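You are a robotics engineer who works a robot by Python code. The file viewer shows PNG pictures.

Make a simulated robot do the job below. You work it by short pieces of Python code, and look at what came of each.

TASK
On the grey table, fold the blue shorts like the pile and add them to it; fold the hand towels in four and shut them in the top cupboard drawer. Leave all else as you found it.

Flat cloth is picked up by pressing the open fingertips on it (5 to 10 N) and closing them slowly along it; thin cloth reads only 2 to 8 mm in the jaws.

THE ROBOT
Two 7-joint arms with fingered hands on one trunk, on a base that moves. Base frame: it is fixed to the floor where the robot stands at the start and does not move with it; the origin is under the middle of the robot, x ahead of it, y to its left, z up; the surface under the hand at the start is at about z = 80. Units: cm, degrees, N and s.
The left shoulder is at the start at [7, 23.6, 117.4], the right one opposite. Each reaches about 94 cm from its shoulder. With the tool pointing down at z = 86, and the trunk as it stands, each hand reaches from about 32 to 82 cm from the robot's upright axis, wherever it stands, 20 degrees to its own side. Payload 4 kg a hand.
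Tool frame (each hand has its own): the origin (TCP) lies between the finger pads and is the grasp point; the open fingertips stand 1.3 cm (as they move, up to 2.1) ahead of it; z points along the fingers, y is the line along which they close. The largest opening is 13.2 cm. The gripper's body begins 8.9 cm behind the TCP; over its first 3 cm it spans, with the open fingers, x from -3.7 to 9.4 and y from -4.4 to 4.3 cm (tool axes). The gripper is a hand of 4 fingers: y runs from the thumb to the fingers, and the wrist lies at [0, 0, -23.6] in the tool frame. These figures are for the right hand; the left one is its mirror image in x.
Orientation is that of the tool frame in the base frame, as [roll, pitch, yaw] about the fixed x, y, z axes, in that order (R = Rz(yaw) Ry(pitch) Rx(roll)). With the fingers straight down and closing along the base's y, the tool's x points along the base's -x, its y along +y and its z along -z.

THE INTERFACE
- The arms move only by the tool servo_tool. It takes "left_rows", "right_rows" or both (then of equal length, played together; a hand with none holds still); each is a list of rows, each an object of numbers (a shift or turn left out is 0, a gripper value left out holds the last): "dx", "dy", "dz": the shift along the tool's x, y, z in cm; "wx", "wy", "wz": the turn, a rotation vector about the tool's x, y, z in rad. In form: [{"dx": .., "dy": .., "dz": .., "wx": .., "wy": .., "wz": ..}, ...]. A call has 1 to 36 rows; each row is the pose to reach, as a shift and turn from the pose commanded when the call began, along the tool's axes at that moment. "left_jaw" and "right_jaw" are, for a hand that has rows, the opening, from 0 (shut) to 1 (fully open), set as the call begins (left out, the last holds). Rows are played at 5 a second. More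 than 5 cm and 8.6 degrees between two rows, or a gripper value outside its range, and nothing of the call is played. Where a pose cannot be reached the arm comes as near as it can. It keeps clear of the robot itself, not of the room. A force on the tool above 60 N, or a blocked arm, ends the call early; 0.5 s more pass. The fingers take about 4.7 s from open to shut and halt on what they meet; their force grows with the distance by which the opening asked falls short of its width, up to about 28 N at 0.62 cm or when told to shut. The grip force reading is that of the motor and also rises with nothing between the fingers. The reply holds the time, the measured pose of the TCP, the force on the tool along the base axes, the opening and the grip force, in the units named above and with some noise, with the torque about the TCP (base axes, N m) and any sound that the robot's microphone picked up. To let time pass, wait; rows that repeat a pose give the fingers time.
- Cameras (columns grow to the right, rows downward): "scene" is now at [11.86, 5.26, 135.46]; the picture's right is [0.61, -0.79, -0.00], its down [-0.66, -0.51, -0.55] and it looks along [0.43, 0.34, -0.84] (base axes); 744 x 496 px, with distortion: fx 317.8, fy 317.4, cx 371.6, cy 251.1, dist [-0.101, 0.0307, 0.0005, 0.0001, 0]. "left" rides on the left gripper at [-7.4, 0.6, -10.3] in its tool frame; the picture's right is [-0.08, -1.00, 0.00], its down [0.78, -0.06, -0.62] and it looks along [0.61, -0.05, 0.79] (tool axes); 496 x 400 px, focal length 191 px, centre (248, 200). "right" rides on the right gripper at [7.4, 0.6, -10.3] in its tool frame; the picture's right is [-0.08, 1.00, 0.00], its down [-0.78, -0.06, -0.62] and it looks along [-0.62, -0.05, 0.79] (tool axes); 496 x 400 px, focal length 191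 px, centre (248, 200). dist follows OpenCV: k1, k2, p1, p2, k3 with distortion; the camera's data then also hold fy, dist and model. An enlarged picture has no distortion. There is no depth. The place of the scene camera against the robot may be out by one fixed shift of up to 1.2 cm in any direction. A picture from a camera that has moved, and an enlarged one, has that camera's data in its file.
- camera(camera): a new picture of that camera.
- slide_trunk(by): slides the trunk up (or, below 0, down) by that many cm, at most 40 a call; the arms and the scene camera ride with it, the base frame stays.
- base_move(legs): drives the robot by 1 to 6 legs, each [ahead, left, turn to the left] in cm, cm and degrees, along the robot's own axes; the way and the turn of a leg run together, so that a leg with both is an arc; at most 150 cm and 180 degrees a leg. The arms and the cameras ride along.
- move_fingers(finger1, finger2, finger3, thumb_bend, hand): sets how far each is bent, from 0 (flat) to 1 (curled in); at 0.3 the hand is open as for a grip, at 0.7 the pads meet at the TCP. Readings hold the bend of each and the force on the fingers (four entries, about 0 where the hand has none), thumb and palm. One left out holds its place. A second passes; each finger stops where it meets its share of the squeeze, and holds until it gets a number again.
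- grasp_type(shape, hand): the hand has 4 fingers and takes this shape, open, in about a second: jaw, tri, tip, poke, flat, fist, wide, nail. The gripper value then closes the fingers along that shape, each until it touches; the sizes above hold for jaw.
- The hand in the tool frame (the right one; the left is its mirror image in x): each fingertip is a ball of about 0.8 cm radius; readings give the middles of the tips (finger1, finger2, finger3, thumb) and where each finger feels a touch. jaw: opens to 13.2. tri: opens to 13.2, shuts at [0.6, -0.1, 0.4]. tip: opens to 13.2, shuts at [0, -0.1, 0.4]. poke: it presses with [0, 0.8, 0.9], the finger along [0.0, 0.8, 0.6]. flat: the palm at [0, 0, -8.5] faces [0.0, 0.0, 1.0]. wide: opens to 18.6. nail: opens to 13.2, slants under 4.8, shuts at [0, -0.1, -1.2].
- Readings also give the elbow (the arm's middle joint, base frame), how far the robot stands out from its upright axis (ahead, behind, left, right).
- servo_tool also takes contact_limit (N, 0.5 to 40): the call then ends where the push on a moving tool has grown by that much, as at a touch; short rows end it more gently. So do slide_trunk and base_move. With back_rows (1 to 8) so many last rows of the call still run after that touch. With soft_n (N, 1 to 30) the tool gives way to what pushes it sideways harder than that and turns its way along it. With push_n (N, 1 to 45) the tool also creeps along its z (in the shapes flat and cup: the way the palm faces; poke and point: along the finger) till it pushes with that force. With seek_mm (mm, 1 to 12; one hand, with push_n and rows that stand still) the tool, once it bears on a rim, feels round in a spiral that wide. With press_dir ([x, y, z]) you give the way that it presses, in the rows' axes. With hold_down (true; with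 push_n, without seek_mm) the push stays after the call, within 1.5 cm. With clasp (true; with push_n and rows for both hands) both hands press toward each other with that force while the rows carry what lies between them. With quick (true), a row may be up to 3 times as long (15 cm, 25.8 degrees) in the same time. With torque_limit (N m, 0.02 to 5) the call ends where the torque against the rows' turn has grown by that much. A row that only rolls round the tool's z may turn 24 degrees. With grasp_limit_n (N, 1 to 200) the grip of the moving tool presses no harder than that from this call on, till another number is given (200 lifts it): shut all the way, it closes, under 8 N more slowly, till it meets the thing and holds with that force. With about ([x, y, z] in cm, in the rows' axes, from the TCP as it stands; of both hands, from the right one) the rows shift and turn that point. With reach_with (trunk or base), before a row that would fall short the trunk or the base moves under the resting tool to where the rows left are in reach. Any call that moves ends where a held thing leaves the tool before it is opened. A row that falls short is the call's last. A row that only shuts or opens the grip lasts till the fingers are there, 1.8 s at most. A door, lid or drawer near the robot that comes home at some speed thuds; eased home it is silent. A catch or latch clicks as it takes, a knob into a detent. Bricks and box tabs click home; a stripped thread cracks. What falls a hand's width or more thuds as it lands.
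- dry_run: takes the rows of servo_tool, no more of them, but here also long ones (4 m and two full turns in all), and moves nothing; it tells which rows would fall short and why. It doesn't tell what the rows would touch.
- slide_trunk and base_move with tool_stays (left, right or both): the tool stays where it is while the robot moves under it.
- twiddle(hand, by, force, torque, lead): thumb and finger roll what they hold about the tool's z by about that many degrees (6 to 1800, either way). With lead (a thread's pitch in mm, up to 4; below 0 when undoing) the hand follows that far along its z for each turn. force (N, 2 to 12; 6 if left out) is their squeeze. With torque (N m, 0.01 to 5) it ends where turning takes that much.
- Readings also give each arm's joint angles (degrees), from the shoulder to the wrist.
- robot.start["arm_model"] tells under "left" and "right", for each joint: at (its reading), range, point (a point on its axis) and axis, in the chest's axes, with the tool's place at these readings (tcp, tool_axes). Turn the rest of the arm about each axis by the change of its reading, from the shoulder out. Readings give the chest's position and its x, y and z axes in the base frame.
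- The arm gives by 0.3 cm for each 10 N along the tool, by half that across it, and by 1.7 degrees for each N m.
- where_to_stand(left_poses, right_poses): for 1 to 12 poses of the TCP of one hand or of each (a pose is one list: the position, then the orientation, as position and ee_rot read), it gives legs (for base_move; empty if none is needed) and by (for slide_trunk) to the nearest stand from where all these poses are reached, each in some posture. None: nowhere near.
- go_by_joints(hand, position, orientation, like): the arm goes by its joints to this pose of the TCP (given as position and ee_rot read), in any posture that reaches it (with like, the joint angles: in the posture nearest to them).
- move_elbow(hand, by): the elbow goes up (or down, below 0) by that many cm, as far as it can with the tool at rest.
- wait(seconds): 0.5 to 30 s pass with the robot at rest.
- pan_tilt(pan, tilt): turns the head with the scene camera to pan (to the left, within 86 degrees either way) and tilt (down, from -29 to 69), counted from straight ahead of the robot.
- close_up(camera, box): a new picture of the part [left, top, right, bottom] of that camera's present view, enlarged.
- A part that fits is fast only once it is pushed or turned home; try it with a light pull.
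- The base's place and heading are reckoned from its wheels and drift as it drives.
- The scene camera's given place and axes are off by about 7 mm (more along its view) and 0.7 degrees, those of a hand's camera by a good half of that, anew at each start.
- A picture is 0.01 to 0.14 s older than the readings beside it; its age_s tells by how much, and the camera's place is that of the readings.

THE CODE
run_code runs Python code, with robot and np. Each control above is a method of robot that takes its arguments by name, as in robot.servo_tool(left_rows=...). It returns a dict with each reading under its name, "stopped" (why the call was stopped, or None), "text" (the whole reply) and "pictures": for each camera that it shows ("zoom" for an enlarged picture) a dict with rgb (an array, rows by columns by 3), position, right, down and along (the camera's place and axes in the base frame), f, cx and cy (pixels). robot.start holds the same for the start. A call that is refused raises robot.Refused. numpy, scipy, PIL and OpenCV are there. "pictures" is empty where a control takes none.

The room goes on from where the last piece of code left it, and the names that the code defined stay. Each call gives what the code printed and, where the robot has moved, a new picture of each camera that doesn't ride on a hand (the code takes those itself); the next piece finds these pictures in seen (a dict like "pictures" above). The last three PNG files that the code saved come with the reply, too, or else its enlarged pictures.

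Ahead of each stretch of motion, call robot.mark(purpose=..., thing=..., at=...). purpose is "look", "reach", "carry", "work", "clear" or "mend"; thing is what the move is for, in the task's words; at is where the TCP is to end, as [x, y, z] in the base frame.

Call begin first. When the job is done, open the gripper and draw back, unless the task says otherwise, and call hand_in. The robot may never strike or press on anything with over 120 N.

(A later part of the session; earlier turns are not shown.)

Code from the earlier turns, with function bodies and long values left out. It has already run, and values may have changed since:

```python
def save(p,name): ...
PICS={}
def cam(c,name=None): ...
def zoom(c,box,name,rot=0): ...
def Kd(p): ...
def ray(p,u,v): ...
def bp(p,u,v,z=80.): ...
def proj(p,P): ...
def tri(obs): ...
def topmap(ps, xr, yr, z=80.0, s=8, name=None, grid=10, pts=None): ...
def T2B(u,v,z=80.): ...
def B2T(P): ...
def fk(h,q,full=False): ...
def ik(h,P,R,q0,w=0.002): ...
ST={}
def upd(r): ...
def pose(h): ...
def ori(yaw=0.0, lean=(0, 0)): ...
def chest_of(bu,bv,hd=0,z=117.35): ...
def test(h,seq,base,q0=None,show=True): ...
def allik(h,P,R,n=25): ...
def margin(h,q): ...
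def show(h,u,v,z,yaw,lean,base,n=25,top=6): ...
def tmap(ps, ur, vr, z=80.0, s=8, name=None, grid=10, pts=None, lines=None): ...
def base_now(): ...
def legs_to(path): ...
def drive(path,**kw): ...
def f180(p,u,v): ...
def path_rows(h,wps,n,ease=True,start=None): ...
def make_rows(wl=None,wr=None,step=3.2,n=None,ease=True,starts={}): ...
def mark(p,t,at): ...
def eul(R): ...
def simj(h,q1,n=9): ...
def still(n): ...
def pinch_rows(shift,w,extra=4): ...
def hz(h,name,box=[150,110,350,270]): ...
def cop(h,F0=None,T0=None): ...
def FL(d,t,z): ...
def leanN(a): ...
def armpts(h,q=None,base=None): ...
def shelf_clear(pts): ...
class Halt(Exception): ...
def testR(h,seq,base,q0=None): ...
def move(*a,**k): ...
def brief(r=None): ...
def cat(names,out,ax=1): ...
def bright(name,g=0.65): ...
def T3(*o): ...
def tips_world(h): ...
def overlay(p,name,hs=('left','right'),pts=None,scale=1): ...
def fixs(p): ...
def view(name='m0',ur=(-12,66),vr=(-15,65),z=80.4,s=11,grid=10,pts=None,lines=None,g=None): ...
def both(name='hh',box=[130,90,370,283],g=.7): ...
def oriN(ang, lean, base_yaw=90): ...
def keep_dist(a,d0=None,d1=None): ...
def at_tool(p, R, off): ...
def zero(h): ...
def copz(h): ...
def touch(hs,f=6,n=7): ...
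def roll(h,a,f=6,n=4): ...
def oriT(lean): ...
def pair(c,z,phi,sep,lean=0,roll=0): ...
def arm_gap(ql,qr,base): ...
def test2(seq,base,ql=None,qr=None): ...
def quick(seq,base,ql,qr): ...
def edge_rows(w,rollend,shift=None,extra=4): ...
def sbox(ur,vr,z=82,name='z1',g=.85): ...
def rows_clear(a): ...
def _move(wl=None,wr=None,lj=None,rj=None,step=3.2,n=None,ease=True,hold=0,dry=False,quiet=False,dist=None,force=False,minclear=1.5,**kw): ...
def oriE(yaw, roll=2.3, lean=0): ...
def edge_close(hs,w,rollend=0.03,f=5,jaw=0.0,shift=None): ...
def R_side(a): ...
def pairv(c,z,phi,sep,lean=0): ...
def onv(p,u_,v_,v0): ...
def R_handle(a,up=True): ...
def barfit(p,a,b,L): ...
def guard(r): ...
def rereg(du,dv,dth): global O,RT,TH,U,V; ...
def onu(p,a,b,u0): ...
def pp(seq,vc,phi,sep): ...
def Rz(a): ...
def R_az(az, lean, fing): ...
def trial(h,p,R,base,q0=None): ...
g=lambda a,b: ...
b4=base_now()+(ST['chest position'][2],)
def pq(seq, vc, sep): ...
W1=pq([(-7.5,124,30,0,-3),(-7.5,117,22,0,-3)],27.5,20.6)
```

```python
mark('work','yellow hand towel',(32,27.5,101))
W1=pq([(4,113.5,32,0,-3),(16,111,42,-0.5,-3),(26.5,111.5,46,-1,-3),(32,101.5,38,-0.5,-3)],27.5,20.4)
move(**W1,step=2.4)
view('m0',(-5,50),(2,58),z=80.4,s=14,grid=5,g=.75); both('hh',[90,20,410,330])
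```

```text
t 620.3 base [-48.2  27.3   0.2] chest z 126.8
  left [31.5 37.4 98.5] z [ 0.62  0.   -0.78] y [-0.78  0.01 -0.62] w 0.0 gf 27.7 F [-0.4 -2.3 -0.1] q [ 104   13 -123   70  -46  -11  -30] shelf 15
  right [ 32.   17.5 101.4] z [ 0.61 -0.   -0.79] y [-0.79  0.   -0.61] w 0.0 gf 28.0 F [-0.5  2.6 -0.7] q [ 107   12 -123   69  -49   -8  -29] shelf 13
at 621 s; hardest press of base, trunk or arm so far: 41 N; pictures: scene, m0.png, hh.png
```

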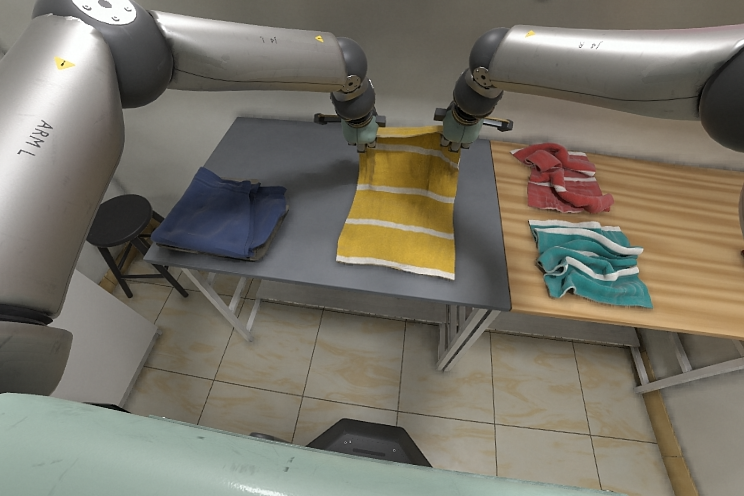

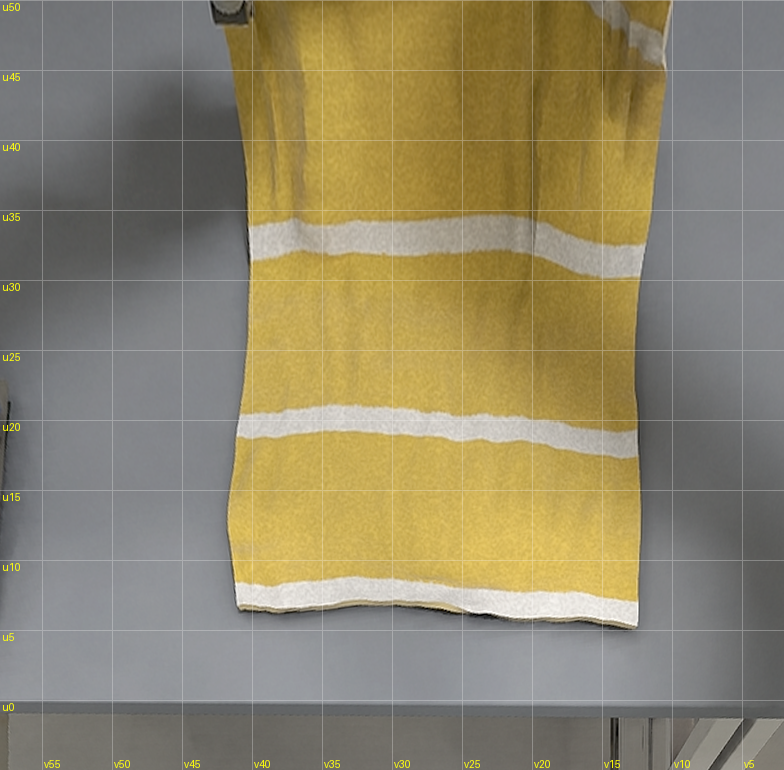

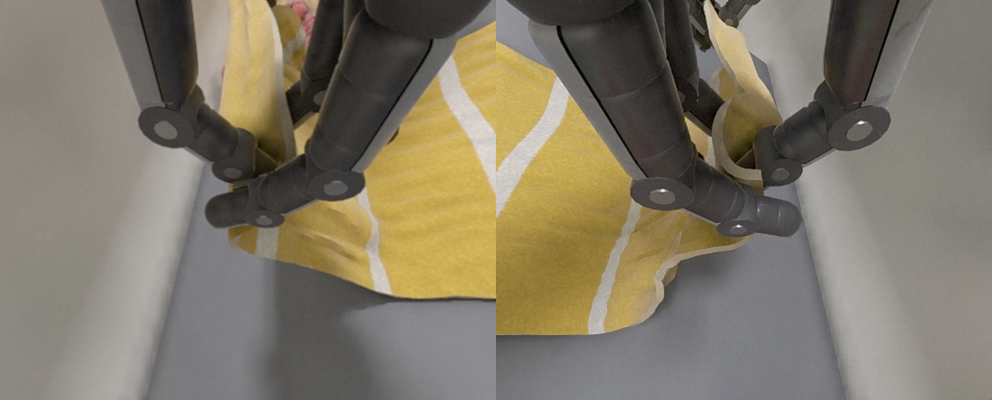

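```python
mark('work','yellow hand towel',(12,27,83.5))
W1=pq([(21.5,93,36,1.7,-1.6),(11.5,83.8,35,3.6,0)],27.1,20.2)
move(**W1,step=2.4)
view('m0',(-2,38),(5,50),z=80.7,s=18,grid=5,g=.75); both('hh',[90,20,410,330])
```

```text
t 624.7 base [-48.2  27.3   0.2] chest z 126.7
  left [15.1 37.  83.9] z [ 0.57 -0.   -0.82] y [-0.82 -0.01 -0.57] w 0.0 gf 28.2 F [-1.  -1.4 -0.7] q [  93   20 -124   97  -46  -35  -17] shelf 31
  right [11.6 17.1 83.9] z [ 0.57  0.   -0.82] y [-0.82  0.   -0.57] w 0.0 gf 27.7 F [0.4 2.  0. ] q [  94   21 -125  104  -49  -39  -12] shelf 32
at 625 s; hardest press of base, trunk or arm so far: 41 N; pictures: scene, m0.png, hh.png
```

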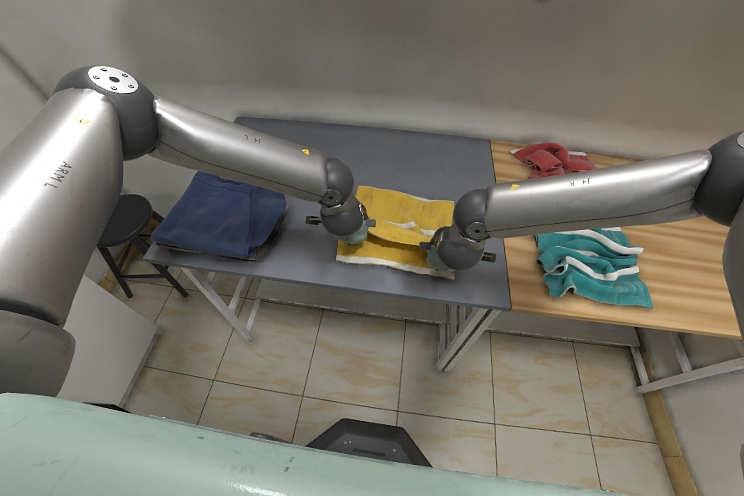

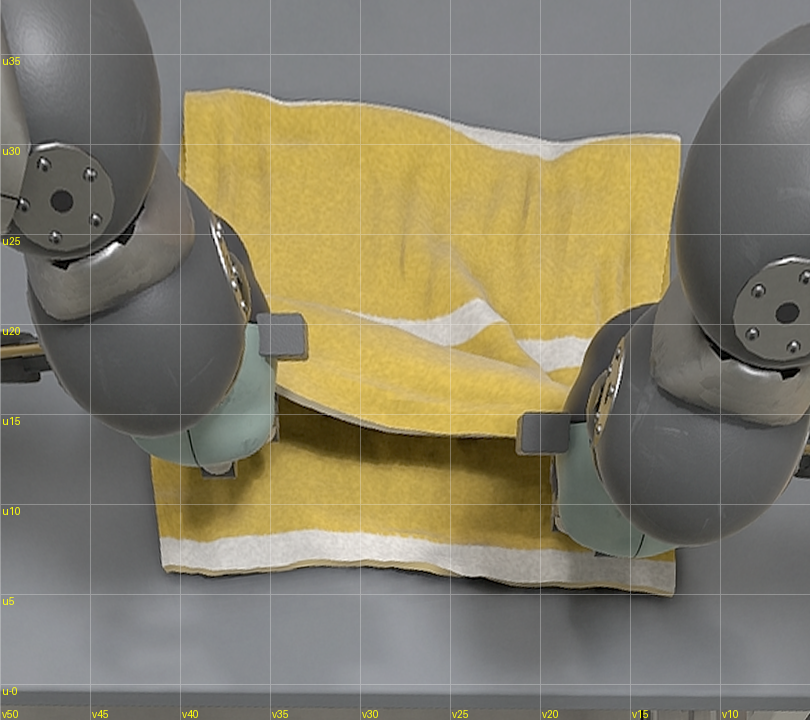

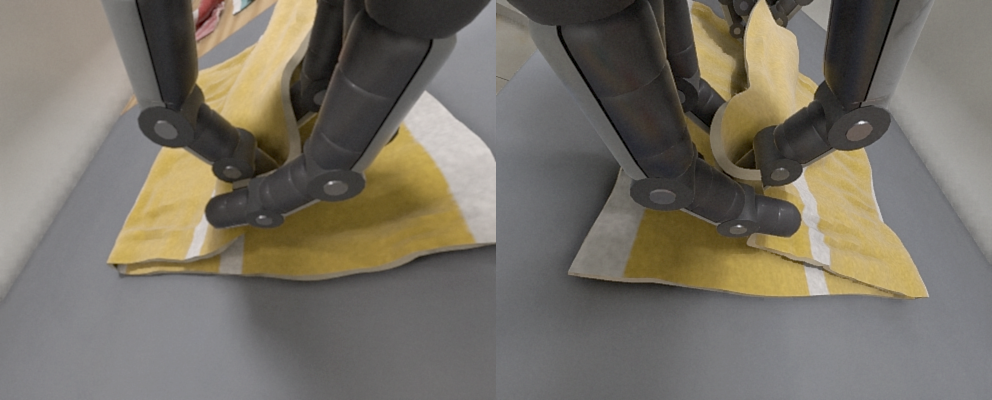

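```python
hl,hr=PICS['hl'],PICS['hr']
def B_(p,a,b,z): return B2T(bp(p,*g(a,b),z)).round(1)
print('L lower stripe',B_(hl,222,272,80.3),B_(hl,242,273,80.3),'top stripe',B_(hl,186,257,81),B_(hl,199,255,81),'fold',B_(hl,108,263,81.2),'white in',B_(hl,470,245,80.3))
print('R lower stripe',B_(hr,810-496,294,80.3),B_(hr,829-496,294,80.3),'top stripe',B_(hr,812-496,260,81),B_(hr,831-496,265,81),'fold',B_(hr,927-496,296,80.8),'corner',B_(hr,569-496,274,80.3),'white in',B_(hr,625-496,277,80.3))
```

```text
L lower stripe [19.2 40.3 80.3] [17.7 40.5 80.3] top stripe [22.  39.3 81. ] [20.7 39.3 81. ] fold [31.7 38.8 81.2] white in [ 7.4 40.4 80.3]
R lower stripe [18.7 12.7 80.3] [20.6 12.8 80.3] top stripe [18.8 14.7 81. ] [20.7 14.5 81. ] fold [34.4 13.2 80.8] corner [ 5.5 12.8 80.3] white in [ 7.5 12.8 80.3]
at 625 s; hardest press of base, trunk or arm so far: 41 N; pictures: none, as the robot has not moved
```

```python
R=ori(90,(35,0))
move(wl=[((10.7,36.9,83.6),R)],wr=[((9.8,16.8,83.6),R)],n=5)
view('m0',(-2,38),(5,50),z=80.7,s=18,grid=5,g=.75); both('hh',[90,20,410,330])
```

```text
t 626.0 base [-48.2  27.3   0.2] chest z 126.7
  left [10.7 37.  83.6] z [ 0.57 -0.   -0.82] y [-0.82  0.   -0.57] w 0.0 gf 28.5 F [-0.7 -1.7 -0.8] q [  92   22 -124  105  -50  -41  -12] shelf 33
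  right [ 9.7 16.8 83.6] z [ 0.57  0.   -0.82] y [-0.82  0.   -0.57] w 0.0 gf 28.1 F [-0.2  2.  -0.2] q [  93   22 -126  108  -50  -42  -10] shelf 33
at 626 s; hardest press of base, trunk or arm so far: 41 N; pictures: scene, m0.png, hh.png
```

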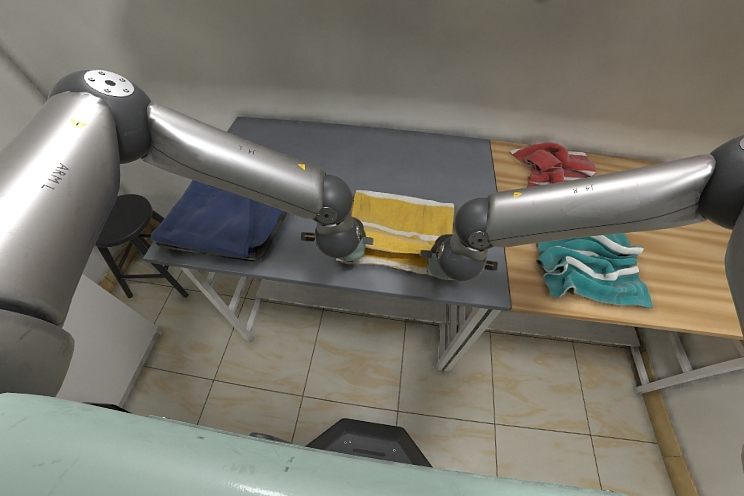

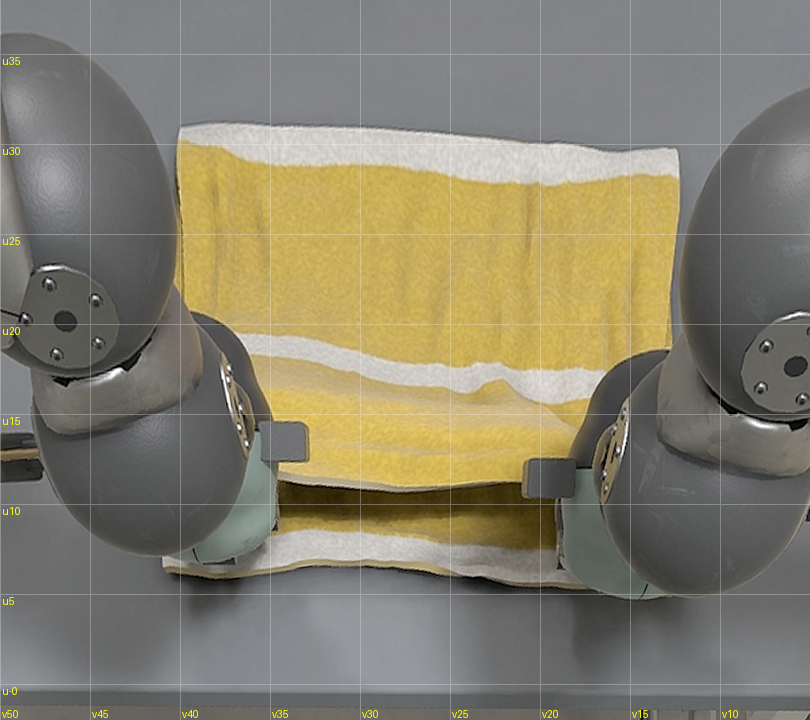

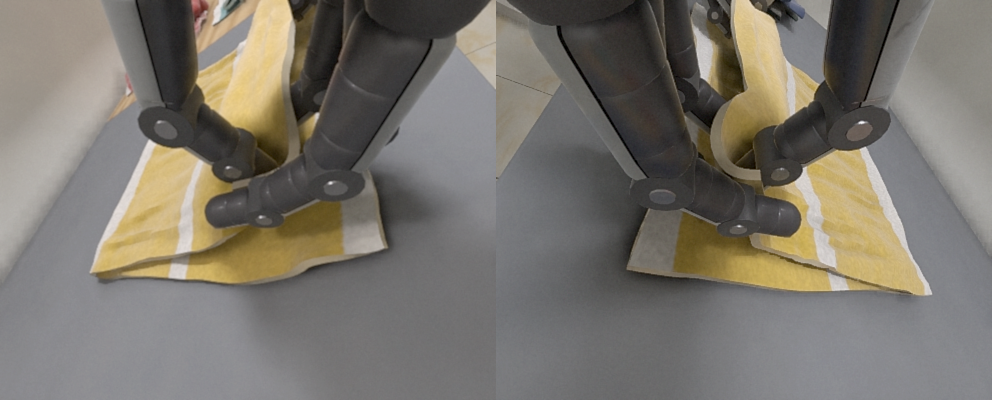

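```python
def rel_to(p,bfrom,bto):
    # where a table point p (for stand bto) lies now (stand bfrom), riding with the robot
    d=np.array(p[:2])-np.array(bto[:2]); a=np.radians(bfrom[2]-bto[2]); c,s=np.cos(a),np.sin(a)
    return (bfrom[0]+c*d[0]-s*d[1],bfrom[1]+s*d[0]+c*d[1],p[2])
B2=(-35,6,25); bn=base_now()
mark('clear','yellow hand towel',(3,15,95))
move(wl=[((9.8,36.9,83.8),R)],wr=[((9.3,16.8,83.8),R)],lj=0.3,rj=0.3,n=6,quiet=True)
hl_=rel_to((9.5,15.5,95),bn,B2); hr_=rel_to((27,15,95),bn,B2); print(hl_,hr_)
wl=[((4.5,36.9,86),ori(90,(30,0))),((0,32,94),ori(110,(10,0))),(hl_,ori(178-25))]
wr=[((4,16.8,86),ori(90,(30,0))),((5,12,94),ori(110,(10,0))),(hr_,ori(178-25))]
move(wl=wl,wr=wr,dry=True)
move(wl=wl,wr=wr,lj=0.4,rj=0.4)
view('m0',(-2,38),(5,50),z=80.7,s=18,grid=5,g=.75)
```

```text
(np.float64(-3.810407394819799), np.float64(17.302424525085843), 95) (np.float64(11.86597243828302), np.float64(9.508124343011291), 95)
dry 17 shelf 17.4 ['every row is in reach']
t 633.7 base [-48.2  27.3   0.2] chest z 126.7
  left [-3.9 17.4 94.9] z [ 0.  0. -1.] y [-0.46 -0.89 -0.  ] w 5.25 gf 0.1 F [-0.3  0.  -0.8] q [ 106   -5 -108   94  -69   14   72] shelf 32
  right [11.8  9.6 95. ] z [ 0.  0. -1.] y [-0.46 -0.89 -0.  ] w 5.21 gf 0.1 F [-0.2 -0.5 -0.2] q [ 111   23 -127   86  -63   21  -90] shelf 18
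at 634 s; hardest press of base, trunk or arm so far: 41 N; pictures: scene, m0.png
```

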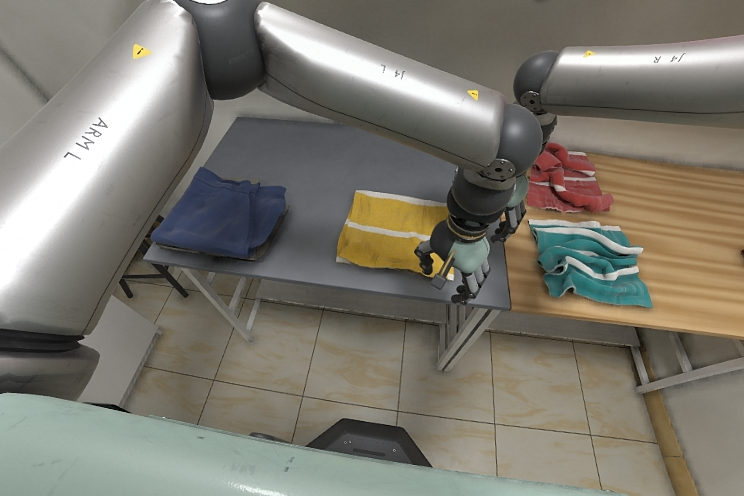

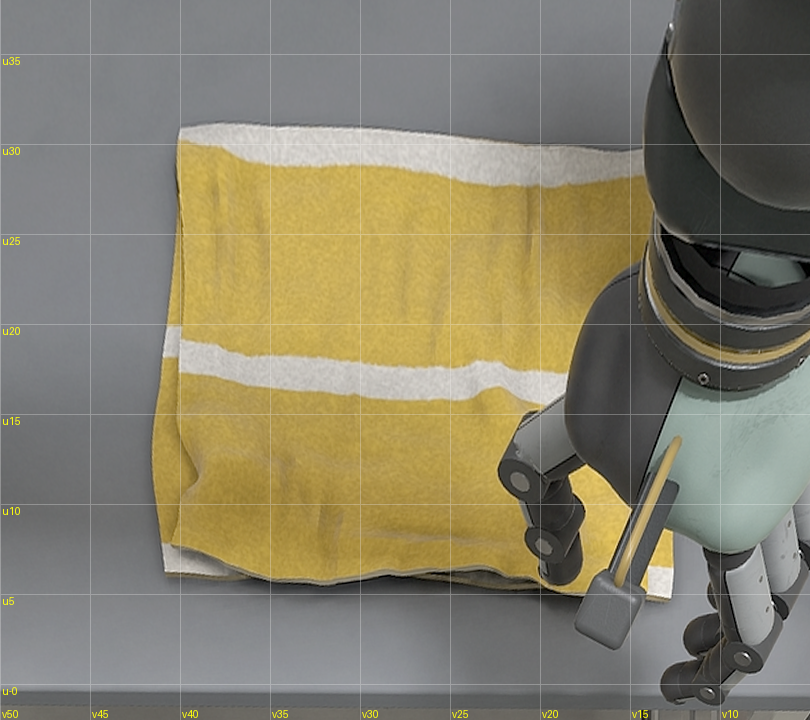

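```python
mark('reach','yellow hand towel',(18,15,82))
r=drive([B2]); guard(r)
l=cam('left','hl0'); r_=cam('right','hr0'); bright('hl0',.7); bright('hr0',.7)
view('m0',(-2,38),(5,50),z=80.7,s=18,grid=5,g=.75)
```

```text
t 636.0 base [-35.    6.   24.9] chest z 126.8
  left [ 9.5 15.7 94.9] z [-0.  0. -1.] y [-0.04 -1.   -0.  ] w 5.25 gf 0.1 F [-0.4  0.2 -1.2] q [ 106   -5 -108   94  -69   14   72] shelf 19
  right [27.  15.2 94.9] z [-0.  0. -1.] y [-0.04 -1.    0.  ] w 5.21 gf 0.0 F [-0.  -0.6 -0.2] q [ 111   23 -127   86  -63   21  -91] shelf 4
at 636 s; hardest press of base, trunk or arm so far: 41 N; pictures: scene, hl0.png, hr0.png, m0.png
```

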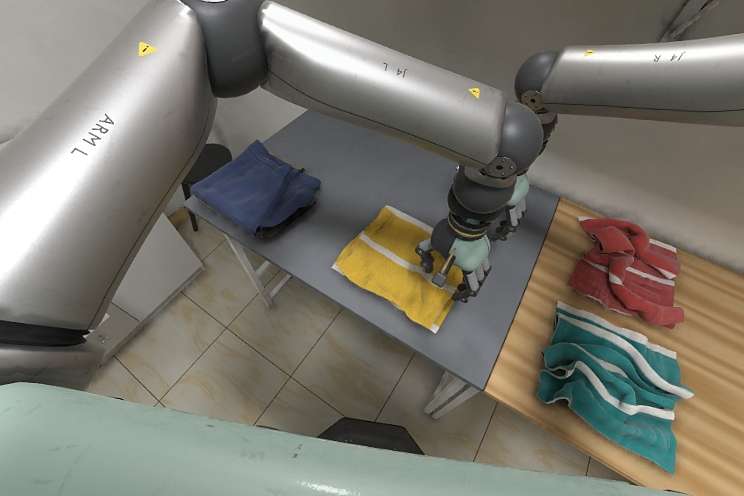

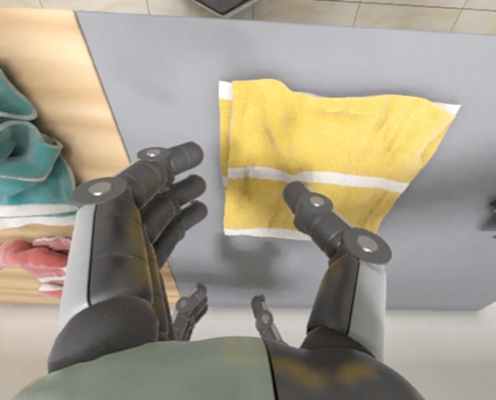

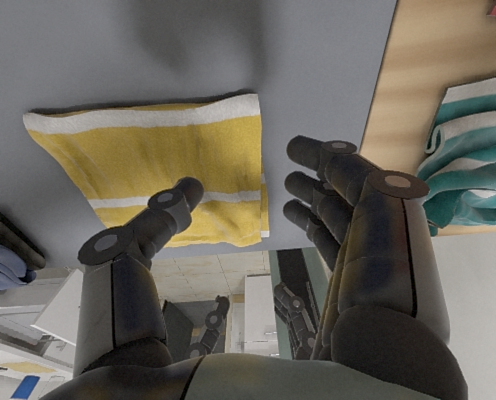

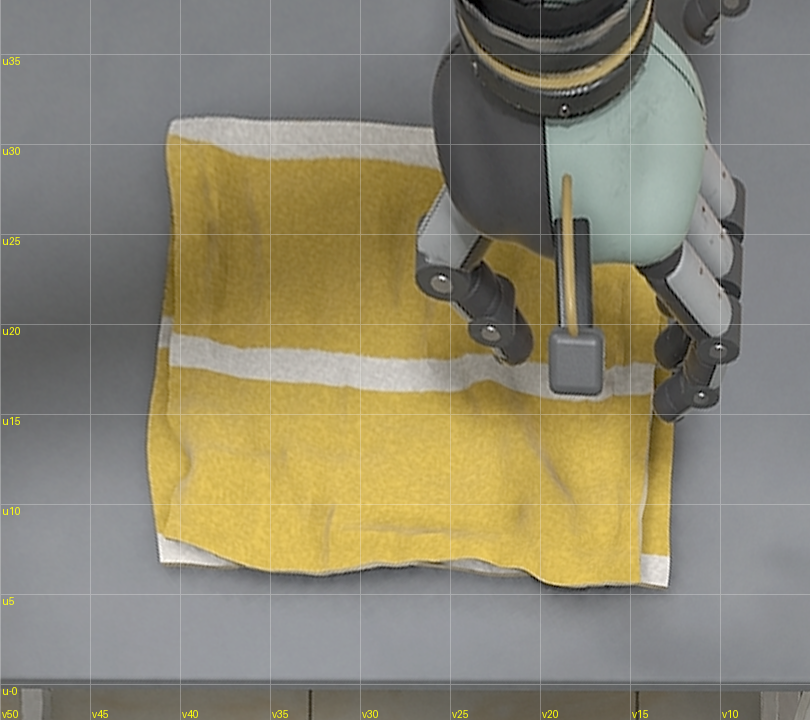

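```python
print('near right low',B2T(bp(l,219,81,80.3)).round(1),'top',B2T(bp(l,233,81,80.7)).round(1),T3((l,219,81),(r_,269,236)))
print('far right',T3((l,225,234),(r_,258,93)),B2T(bp(r_,258,93,81)).round(1))
print('mid right',B2T(bp(l,223,176,80.3)).round(1),B2T(bp(r_,262,150,80.6)).round(1))
print('near left',B2T(bp(l,461,105,80.3)).round(1),'far left',B2T(bp(r_,23,115,81)).round(1),'mid left',B2T(bp(l,408,184,80.4)).round(1),B2T(bp(r_,89,201,80.4)).round(1))
```

```text
near right low [ 4.8 12.3 80.3] top [ 4.7 13.9 80.7] (array([ 4.9, 12.9, 79.9]), array([0.6, 0.6]))
far right (array([30.2, 12.8, 79.9]), array([0.8, 0.8])) [30.5 13.7 81. ]
mid right [16.9 12.3 80.3] [23.5 13.7 80.6]
near left [ 6.2 40.9 80.3] far left [31.4 41.8 81. ] mid left [17.3 40.7 80.4] [17.8 42.9 80.4]
at 636 s; hardest press of base, trunk or arm so far: 41 N; pictures: none, as the robot has not moved
```

```python
RLy,RRy=oriE(180,1.2),oriE(180,0.6)
move(wl=[((8.2,16.3,82.3),RLy)],wr=[((27.1,17.4,82.4),RRy)],step=2.6,quiet=True)
touch(('left','right'),7,6)
both('hh',[110,40,390,266])
```

```text
t 640.0 base [-35.    6.   24.9] chest z 126.7
  left [ 8.1 16.3 81.8] z [ 0.    0.02 -1.  ] y [-0.   -1.   -0.02] w 5.28 gf 0.0 F [-0.9  1.2  8.5] q [  93   -9 -119   88  -62    3   72] shelf 25
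  right [27.  17.5 81.8] z [ 0.01  0.01 -1.  ] y [-0.   -1.   -0.01] w 5.25 gf 0.0 F [ 0.4 -1.   6.5] q [  95   17 -127   74  -56   13  -95] shelf 10
left cop (array([-0.8, -1.4, -8.9]), array([-4.,  7., -1.]), np.float64(0.9), np.float64(0.6)) [[-2.28, 3.36, 0.58], [-0.01, 3.42, 0.52], [2.28, 3.35, 0.51], [-0.01, -3.53, 0.31]]
right cop (array([ 0.2,  0.3, -6.4]), array([-15.,  -1.,  -1.]), np.float64(-0.1), np.float64(2.3)) [[2.31, 3.39, 0.5], [-0.02, 3.35, 0.55], [-2.35, 3.31, 0.5], [-0.02, -3.65, 0.4]]
at 640 s; hardest press of base, trunk or arm so far: 41 N; pictures: scene, hh.png
```

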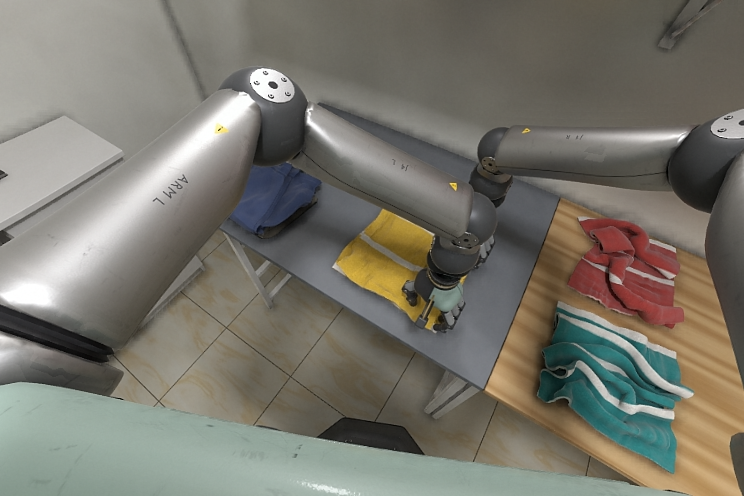

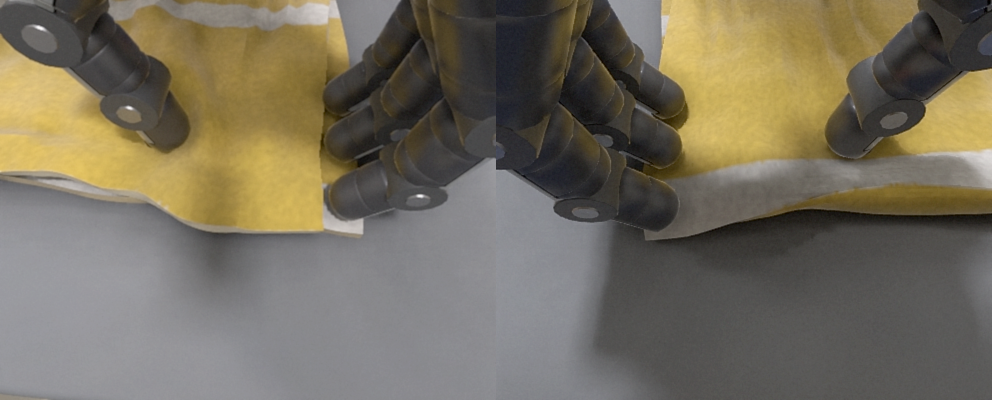

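```python
edge_close(('left','right'),5.25,rollend=0.0,f=6,jaw=0.02)
Pl,Rl=pose('left');Pr,Rr=pose('right'); tl,tr=B2T(Pl),B2T(Pr)
mark('work','yellow hand towel',(18,38,85))
move(wl=[((tl[0]+.3,tl[1]+2,86.5),Rl)],wr=[((tr[0]-.3,tr[1]+2,86.5),Rr)],n=4)
both('hh',[110,40,390,300]); sbox((0,35),(8,45),83,'z0',.7)
```

```text
t 643.2 base [-35.    6.   24.9] chest z 126.7
  left [ 8.2 18.6 81.9] z [ 0.    0.02 -1.  ] y [-0.   -1.   -0.02] w 0.82 gf 26.7 F [ 0.7 -0.7  3.9] q [  93   -6 -119   90  -62    3   70] shelf 25
  right [27.  19.6 81.7] z [ 0.    0.01 -1.  ] y [-0.   -1.   -0.01] w 1.16 gf 27.9 F [-1.9 -2.7  4.7] q [  94   14 -127   70  -56   15  -96] shelf 10
left [[-2.25, 0.6, 0.43], [-0.01, 1.24, 0.5], [2.27, 0.79, 0.44], [0.03, -1.17, 0.2]]
right [[2.29, 0.15, 0.27], [0.02, 2.57, 0.41], [-2.22, 1.96, 0.3], [0.01, 0.08, -0.19]]
t 645.3 base [-35.    6.   24.9] chest z 126.7
  left [ 8.4 20.5 86.3] z [ 0.    0.02 -1.  ] y [-0.   -1.   -0.02] w 0.76 gf 22.2 F [ 0.4 -0.2 -1.2] q [  98   -1 -116   94  -64    5   70] shelf 22
  right [26.8 21.6 86.3] z [ 0.    0.01 -1.  ] y [-0.   -1.   -0.01] w 0.36 gf 7.8 F [-0.6 -0.7 -0.2] q [  98   13 -124   71  -60   17  -94] shelf 9
at 646 s; hardest press of base, trunk or arm so far: 41 N; pictures: scene, hh.png, z0.png
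```

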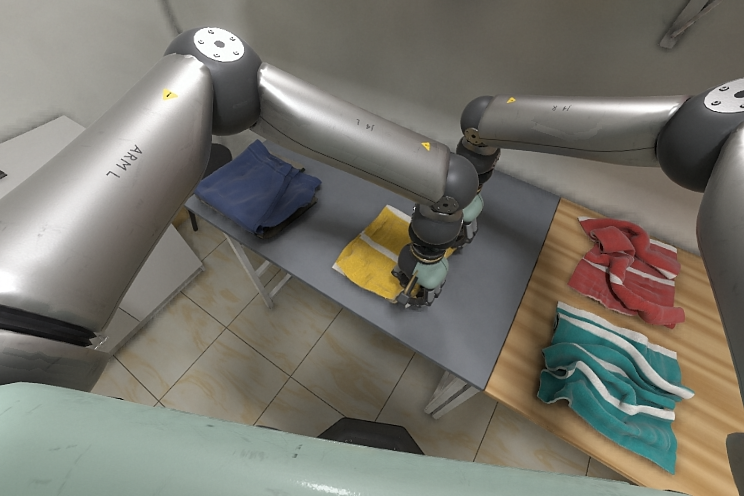

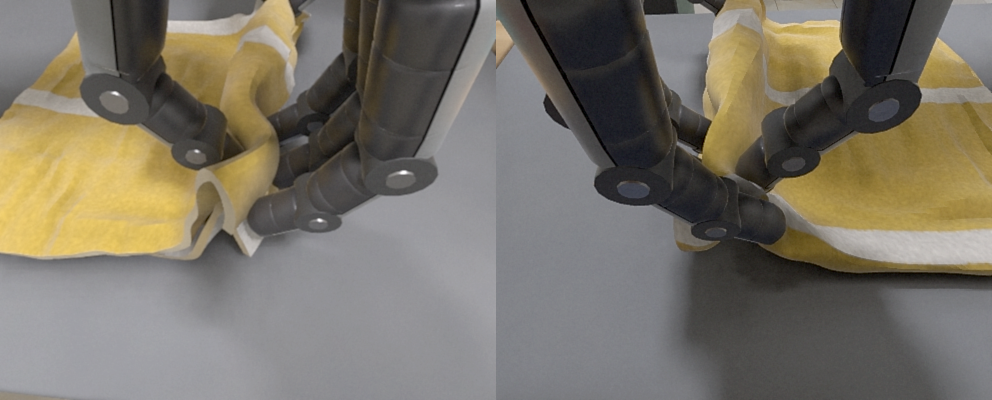

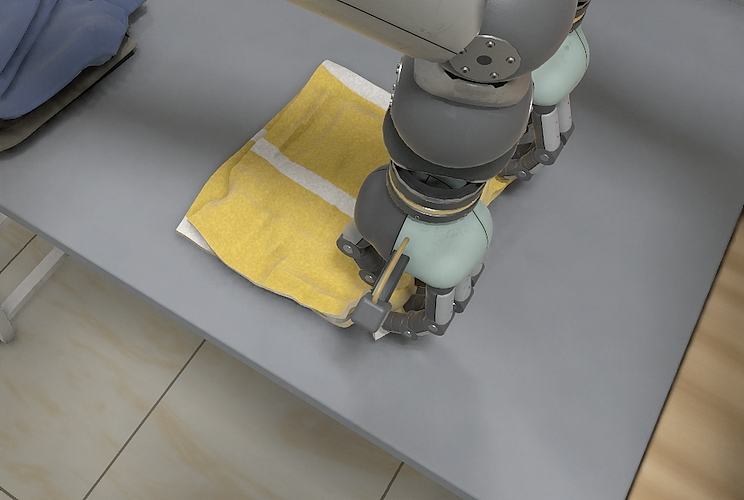

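```python
Rv=ori(180,(0,-8))
wl=[((8.7,26.3,88.3),ori(180)),((9.3,32.6,84.6),Rv)]; wr=[((27.1,27.5,88.3),ori(180)),((27.7,33.7,84.6),Rv)]
move(wl=wl,wr=wr,step=2.0)
l=cam('left','hl0'); r_=cam('right','hr0'); bright('hl0',.7); bright('hr0',.7)
view('m0',(-2,38),(10,55),z=81,s=18,grid=5,g=.75)
```

```text
Traceback (most recent call last):
  File "code205", line 3, in <module>
    move(wl=wl,wr=wr,step=2.0)
    ~~~~^^^^^^^^^^^^^^^^^^^^^^
  File "code38", line 4, in move
    r=_move(*a,**k)
  File "code73", line 22, in _move
    if 'fall short' in r['text'] and not force and 'reach_with' not in kw: raise Halt(t)
                                                                           ^^^^^^^^^^^^^
Halt: ['right hand would fall short: row 7, 8, 9 (row 7: joint 3 at its end (1 is at the shoulder); short by 0.8 cm and 1.0 degrees; the last pose is in reach with the trunk moved by -25.0 cm; with reach_with the robot looks for a place from which the rows are in reach)']
at 646 s; hardest press of base, trunk or arm so far: 41 N; pictures: scene
```

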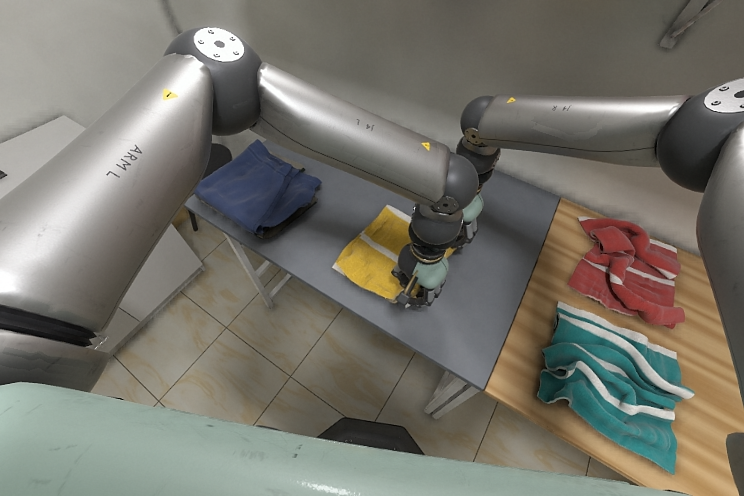

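```python
b4=base_now()+(ST['chest position'][2],)
for ln in(8,14):
    wl=[((8.7,26.3,88.3),ori(180)),((9.3,32.6,84.6),ori(180,(0,-4))),((9.3,43,84),ori(180))]; wr=[((27.1,27.5,88.3),ori(180,(ln*.6,0))),((27.7,33.7,84.6),ori(180,(ln,0))),((27.7,44,84.2),ori(180,(ln,8)))]
    testR('right',wr,b4); move(wl=wl,wr=wr,dry=True)
```

```text
right [27.1 27.5 88.3] [  98.    2. -126.   60.  -62.   19.  -93.] err 0.0 0.0 elbow [ 12.   3. 130.] shelf 10
  right [27.7 33.7 84.6] [  90.  -14. -136.   37.  -58.   27.  -94.] err 0.0 0.0 elbow [  7.  11. 125.] shelf 16
  right [27.7 44.  84.2] [  88.  -20. -144.   30.  -41.   33.  -82.] err 1.9 3.3 elbow [  5.  13. 123.] shelf 18
dry 10 shelf 9.3 ['right hand would fall short: row 8, 9, 10 (row 8: joint 2, 3 at its end (1 is at the shoulder); short by 1.1 cm and 0.0 degrees; the last pose is in reach with the trunk moved by -35.0 cm; with reach_with the robot looks for a place from which the rows are in reach)']
  right [27.1 27.5 88.3] [  98.    3. -125.   64.  -62.   14.  -90.] err 0.0 0.0 elbow [ 13.   3. 130.] shelf 11
  right [27.7 33.7 84.6] [  91.  -11. -131.   46.  -59.   14.  -91.] err 0.0 0.0 elbow [  8.  10. 126.] shelf 16
  right [27.7 44.  84.2] [  87.  -20. -136.   30.  -48.   21.  -88.] err 1.5 2.6 elbow [  4.  13. 123.] shelf 19
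dry 10 shelf 9.3 ['right hand would fall short: row 8, 9, 10 (row 8: the arm would meet the other arm; short by 1.8 cm and 1.0 degrees; the last pose is in reach with the trunk moved by -15.0 cm; with reach_with the robot looks for a place from which the rows are in reach)']
at 646 s; hardest press of base, trunk or arm so far: 41 N; pictures: scene
```

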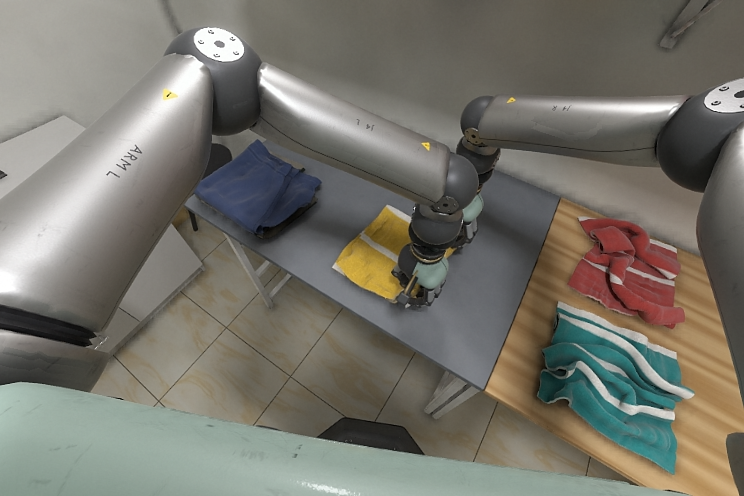

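```python
r=drive([(-34.4,15,25)]); guard(r)
wl=[((9.3,32.6,84.6),ori(180,(0,-5)))]; wr=[((27.7,33.7,84.6),ori(180,(2,-5)))]
move(wl=wl,wr=wr,n=4)
l=cam('left','hl0'); r_=cam('right','hr0'); bright('hl0',.7); bright('hr0',.7)
view('m0',(-2,38),(10,55),z=81,s=18,grid=5,g=.75)
```

```text
t 647.8 base [-34.4  15.3  25.2] chest z 126.7
  left [ 8.9 29.7 86.2] z [ 0.    0.02 -1.  ] y [ 0.   -1.   -0.02] w 0.69 gf 18.6 F [ 0.2 -0.3 -1.1] q [  98   -1 -116   94  -64    5   70] shelf 22
  right [27.3 30.9 86.3] z [-0.    0.01 -1.  ] y [-0.   -1.   -0.01] w 0.1 gf 0.5 F [-0.1 -0.8 -0.5] q [  98   13 -124   71  -60   17  -94] shelf 8
t 650.1 base [-34.4  15.3  25.2] chest z 126.7
  left [ 9.3 32.5 84.7] z [-0.   -0.09 -1.  ] y [ 0.   -1.    0.09] w 0.69 gf 19.1 F [ 0.5 -0.2 -1.2] q [  96    7 -117   95  -59    5   63] shelf 22
  right [27.7 33.6 84.7] z [ 0.04 -0.09 -1.  ] y [-0.   -1.    0.09] w 0.1 gf 0.4 F [-1.  -1.   1.1] q [  95    1 -128   57  -64   21  -95] shelf 11
at 651 s; hardest press of base, trunk or arm so far: 41 N; pictures: scene, hl0.png, hr0.png, m0.png
```

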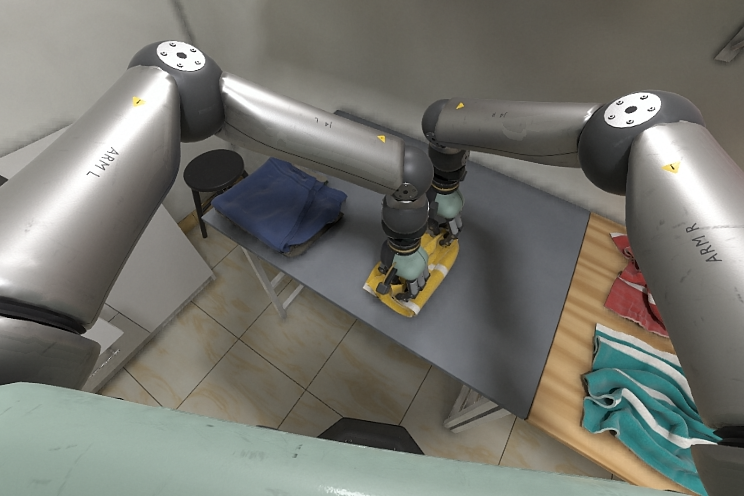

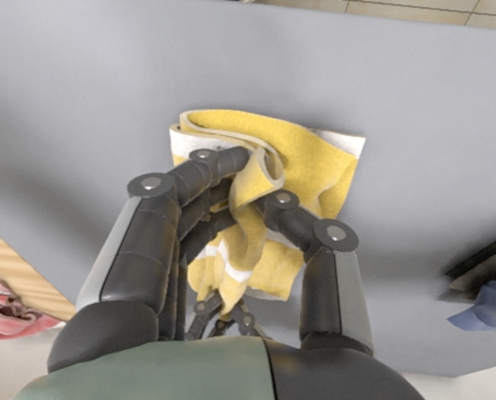

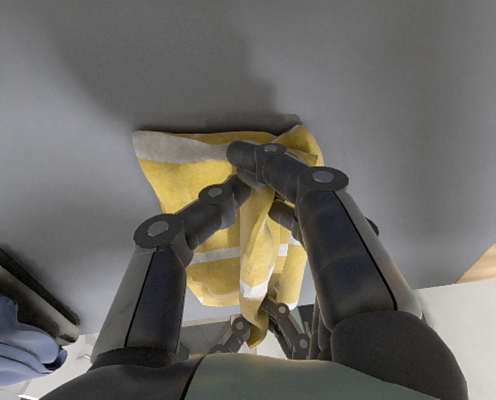

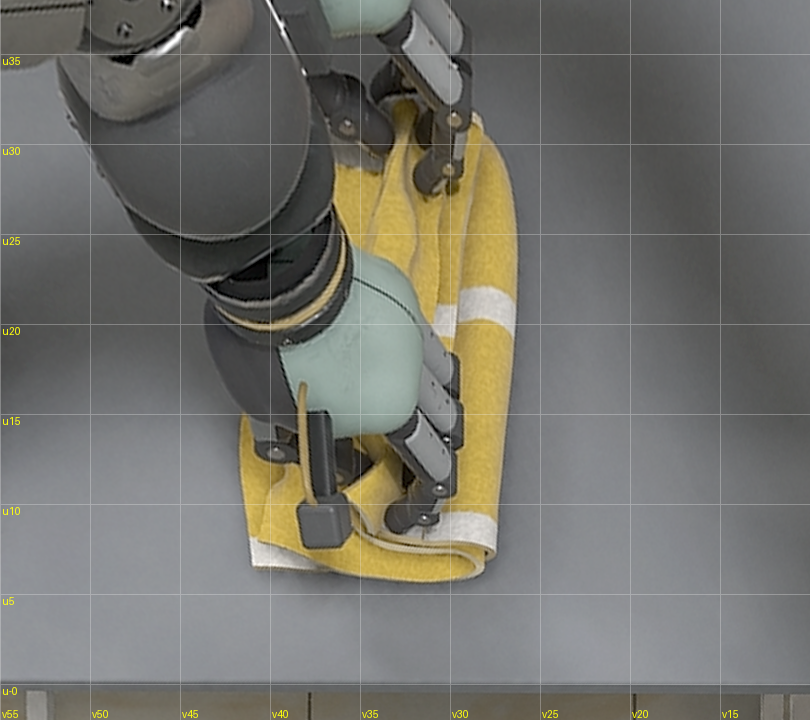

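```python
mark('clear','yellow hand towel',(18,38,92))
Pl,Rl=pose('left');Pr,Rr=pose('right'); tl,tr=B2T(Pl),B2T(Pr)
move(wl=[((tl[0],tl[1]+1.2,85.2),Rl)],wr=[((tr[0],tr[1]+1.2,85.2),Rr)],lj=0.42,rj=0.42,n=8,quiet=True)
move(wl=[((tl[0],tl[1]+3,88),Rl),((tl[0]-1,tl[1]+5,92),ori(180))],wr=[((tr[0],tr[1]+3,88),Rr),((tr[0]-1,tr[1]+4,92),ori(180))],n=6)
l=cam('left','hl0'); r_=cam('right','hr0'); bright('hl0',.7); bright('hr0',.7)
view('m0',(-2,38),(10,55),z=81,s=18,grid=5,g=.75)
```

```text
t 655.8 base [-34.4  15.3  25.2] chest z 126.7
  left [ 8.3 37.5 92. ] z [ 0. -0. -1.] y [-0. -1.  0.] w 5.51 gf 0.1 F [-0.3  0.2 -0.8] q [ 105   12 -115  103  -65   10   64] shelf 20
  right [26.7 37.6 92. ] z [-0.   -0.01 -1.  ] y [-0.   -1.    0.01] w 5.54 gf 0.1 F [ 0.2 -0.6 -0.3] q [ 101    1 -124   58  -66   26  -95] shelf 7
at 656 s; hardest press of base, trunk or arm so far: 41 N; pictures: scene, hl0.png, hr0.png, m0.png
```

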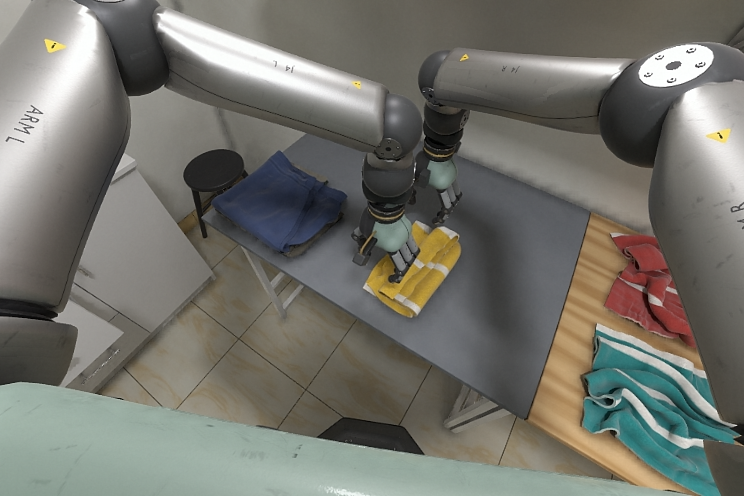

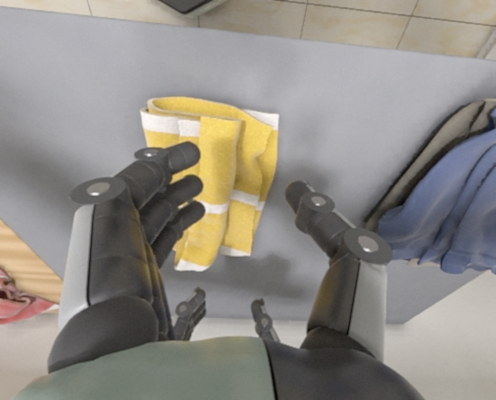

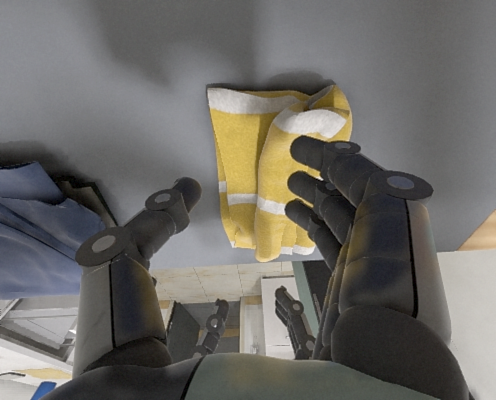

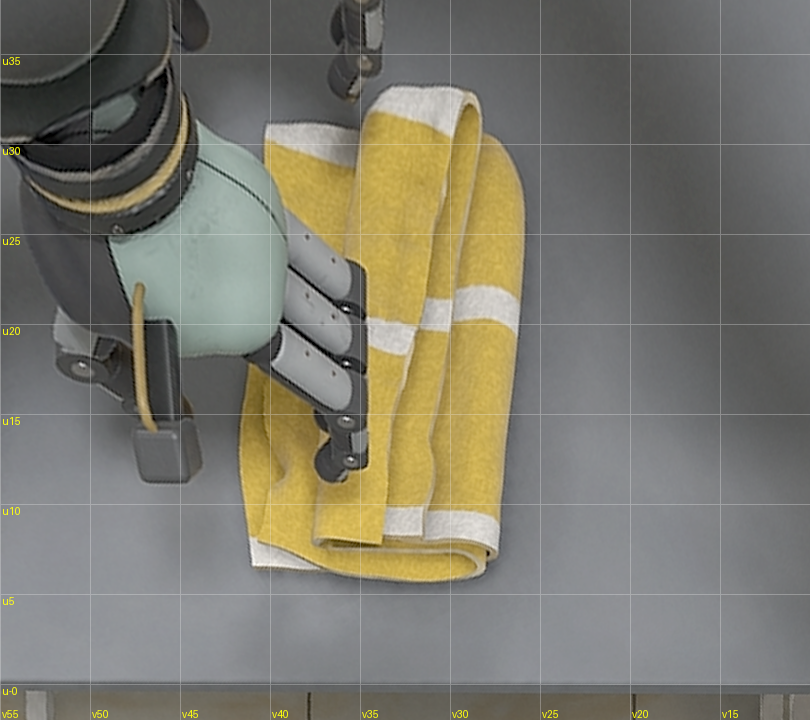

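```python
vz=PICS['vz']; S=lambda u,v,z=81:(vz,*proj(vz,T2B(u,v,z)))
print('L: hem edge low',T3((l,179,120),S(8.1,31.5)),'hem edge up',T3((l,201,118),S(7.7,33.8)),'hem fold',T3((l,243,122),S(7.9,37.6)),'crease',T3((l,141,111),S(7.3,27.4)),'corner',T3((l,279,114),S(6.5,41)))
print('L frame',[B2T(bp(l,*a)).round(1) for a in[(179,120,82),(201,118,82.3),(243,122,82),(141,111,81.3),(279,114,80.3)]])
print('R frame',[B2T(bp(r_,*a)).round(1) for a in[(208,88,81),(335,85,81.3),(351,130,81.3),(345,122,83),(276,122,82.5)]], T3((r_,208,88),S(31.2,40.4)), T3((r_,345,122),S(31.5,28.3)))
```

```text
L: hem edge low (array([ 6.5, 31. , 84.2]), array([0.2, 0.2])) hem edge up (array([ 5.9, 33.1, 84.6]), array([0.1, 0.1])) hem fold (array([ 6.1, 36.7, 84.7]), array([0.2, 0.2])) crease (array([ 6.2, 27.2, 83. ]), array([0.1, 0.1])) corner (array([ 5.1, 40. , 84.3]), array([0., 0.]))
L frame [array([ 7. , 30.4, 82. ]), array([ 6.5, 32.7, 82.3]), array([ 6.7, 36.8, 82. ]), array([ 6.6, 26.4, 81.3]), array([ 6. , 40.6, 80.3])]
R frame [array([31.5, 41.1, 81. ]), array([30.8, 28.9, 81.3]), array([26.3, 26.3, 81.3]), array([27.8, 27.9, 83. ]), array([28.2, 34.6, 82.5])] (array([31.5, 40.8, 80.7]), array([0.3, 0.3])) (array([28.4, 28.2, 84.4]), array([0.4, 0.4]))
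at 656 s; hardest press of base, trunk or arm so far: 41 N; pictures: none, as the robot has not moved
```

```python
mark('mend','yellow hand towel',(18,45,84))
Rc=ori(180,(0,18)); off=(0,3.55,0.5)
wl=[at_tool((9.6,27.5,87),Rc,off),at_tool((9.8,27.6,82.6),Rc,off)]; wr=[at_tool((26.6,26,87.5),Rc,off),at_tool((26.4,26.2,82.5),Rc,off)]
move(wl=wl,wr=wr,step=2.6)
both('hh',[110,40,390,300])
wl2=[at_tool((9.8,34,82.5),Rc,off),at_tool((9.8,42,82.6),Rc,off),at_tool((9,44,88),Rc,off)]; wr2=[at_tool((26.4,33,82.5),Rc,off),at_tool((26.4,41.5,82.6),Rc,off),at_tool((25.5,43,88),Rc,off)]
move(wl=wl2,wr=wr2,dry=True)
```

```text
t 658.4 base [-34.4  15.3  25.2] chest z 126.7
  left [ 9.8 30.7 84.3] z [ 0.    0.31 -0.95] y [ 0.   -0.95 -0.31] w 5.54 gf 0.0 F [ 0.  -1.   0.6] q [  98  -17 -124   83  -72    7   74] shelf 23
  right [26.4 29.4 84. ] z [ 0.    0.31 -0.95] y [ 0.   -0.95 -0.31] w 5.54 gf 0.0 F [ 0.1 -0.7 -0.1] q [  92   32 -117   86  -46    6  -98] shelf 9
dry 9 shelf 9.0 ['every row is in reach']
at 659 s; hardest press of base, trunk or arm so far: 41 N; pictures: scene, hh.png
```

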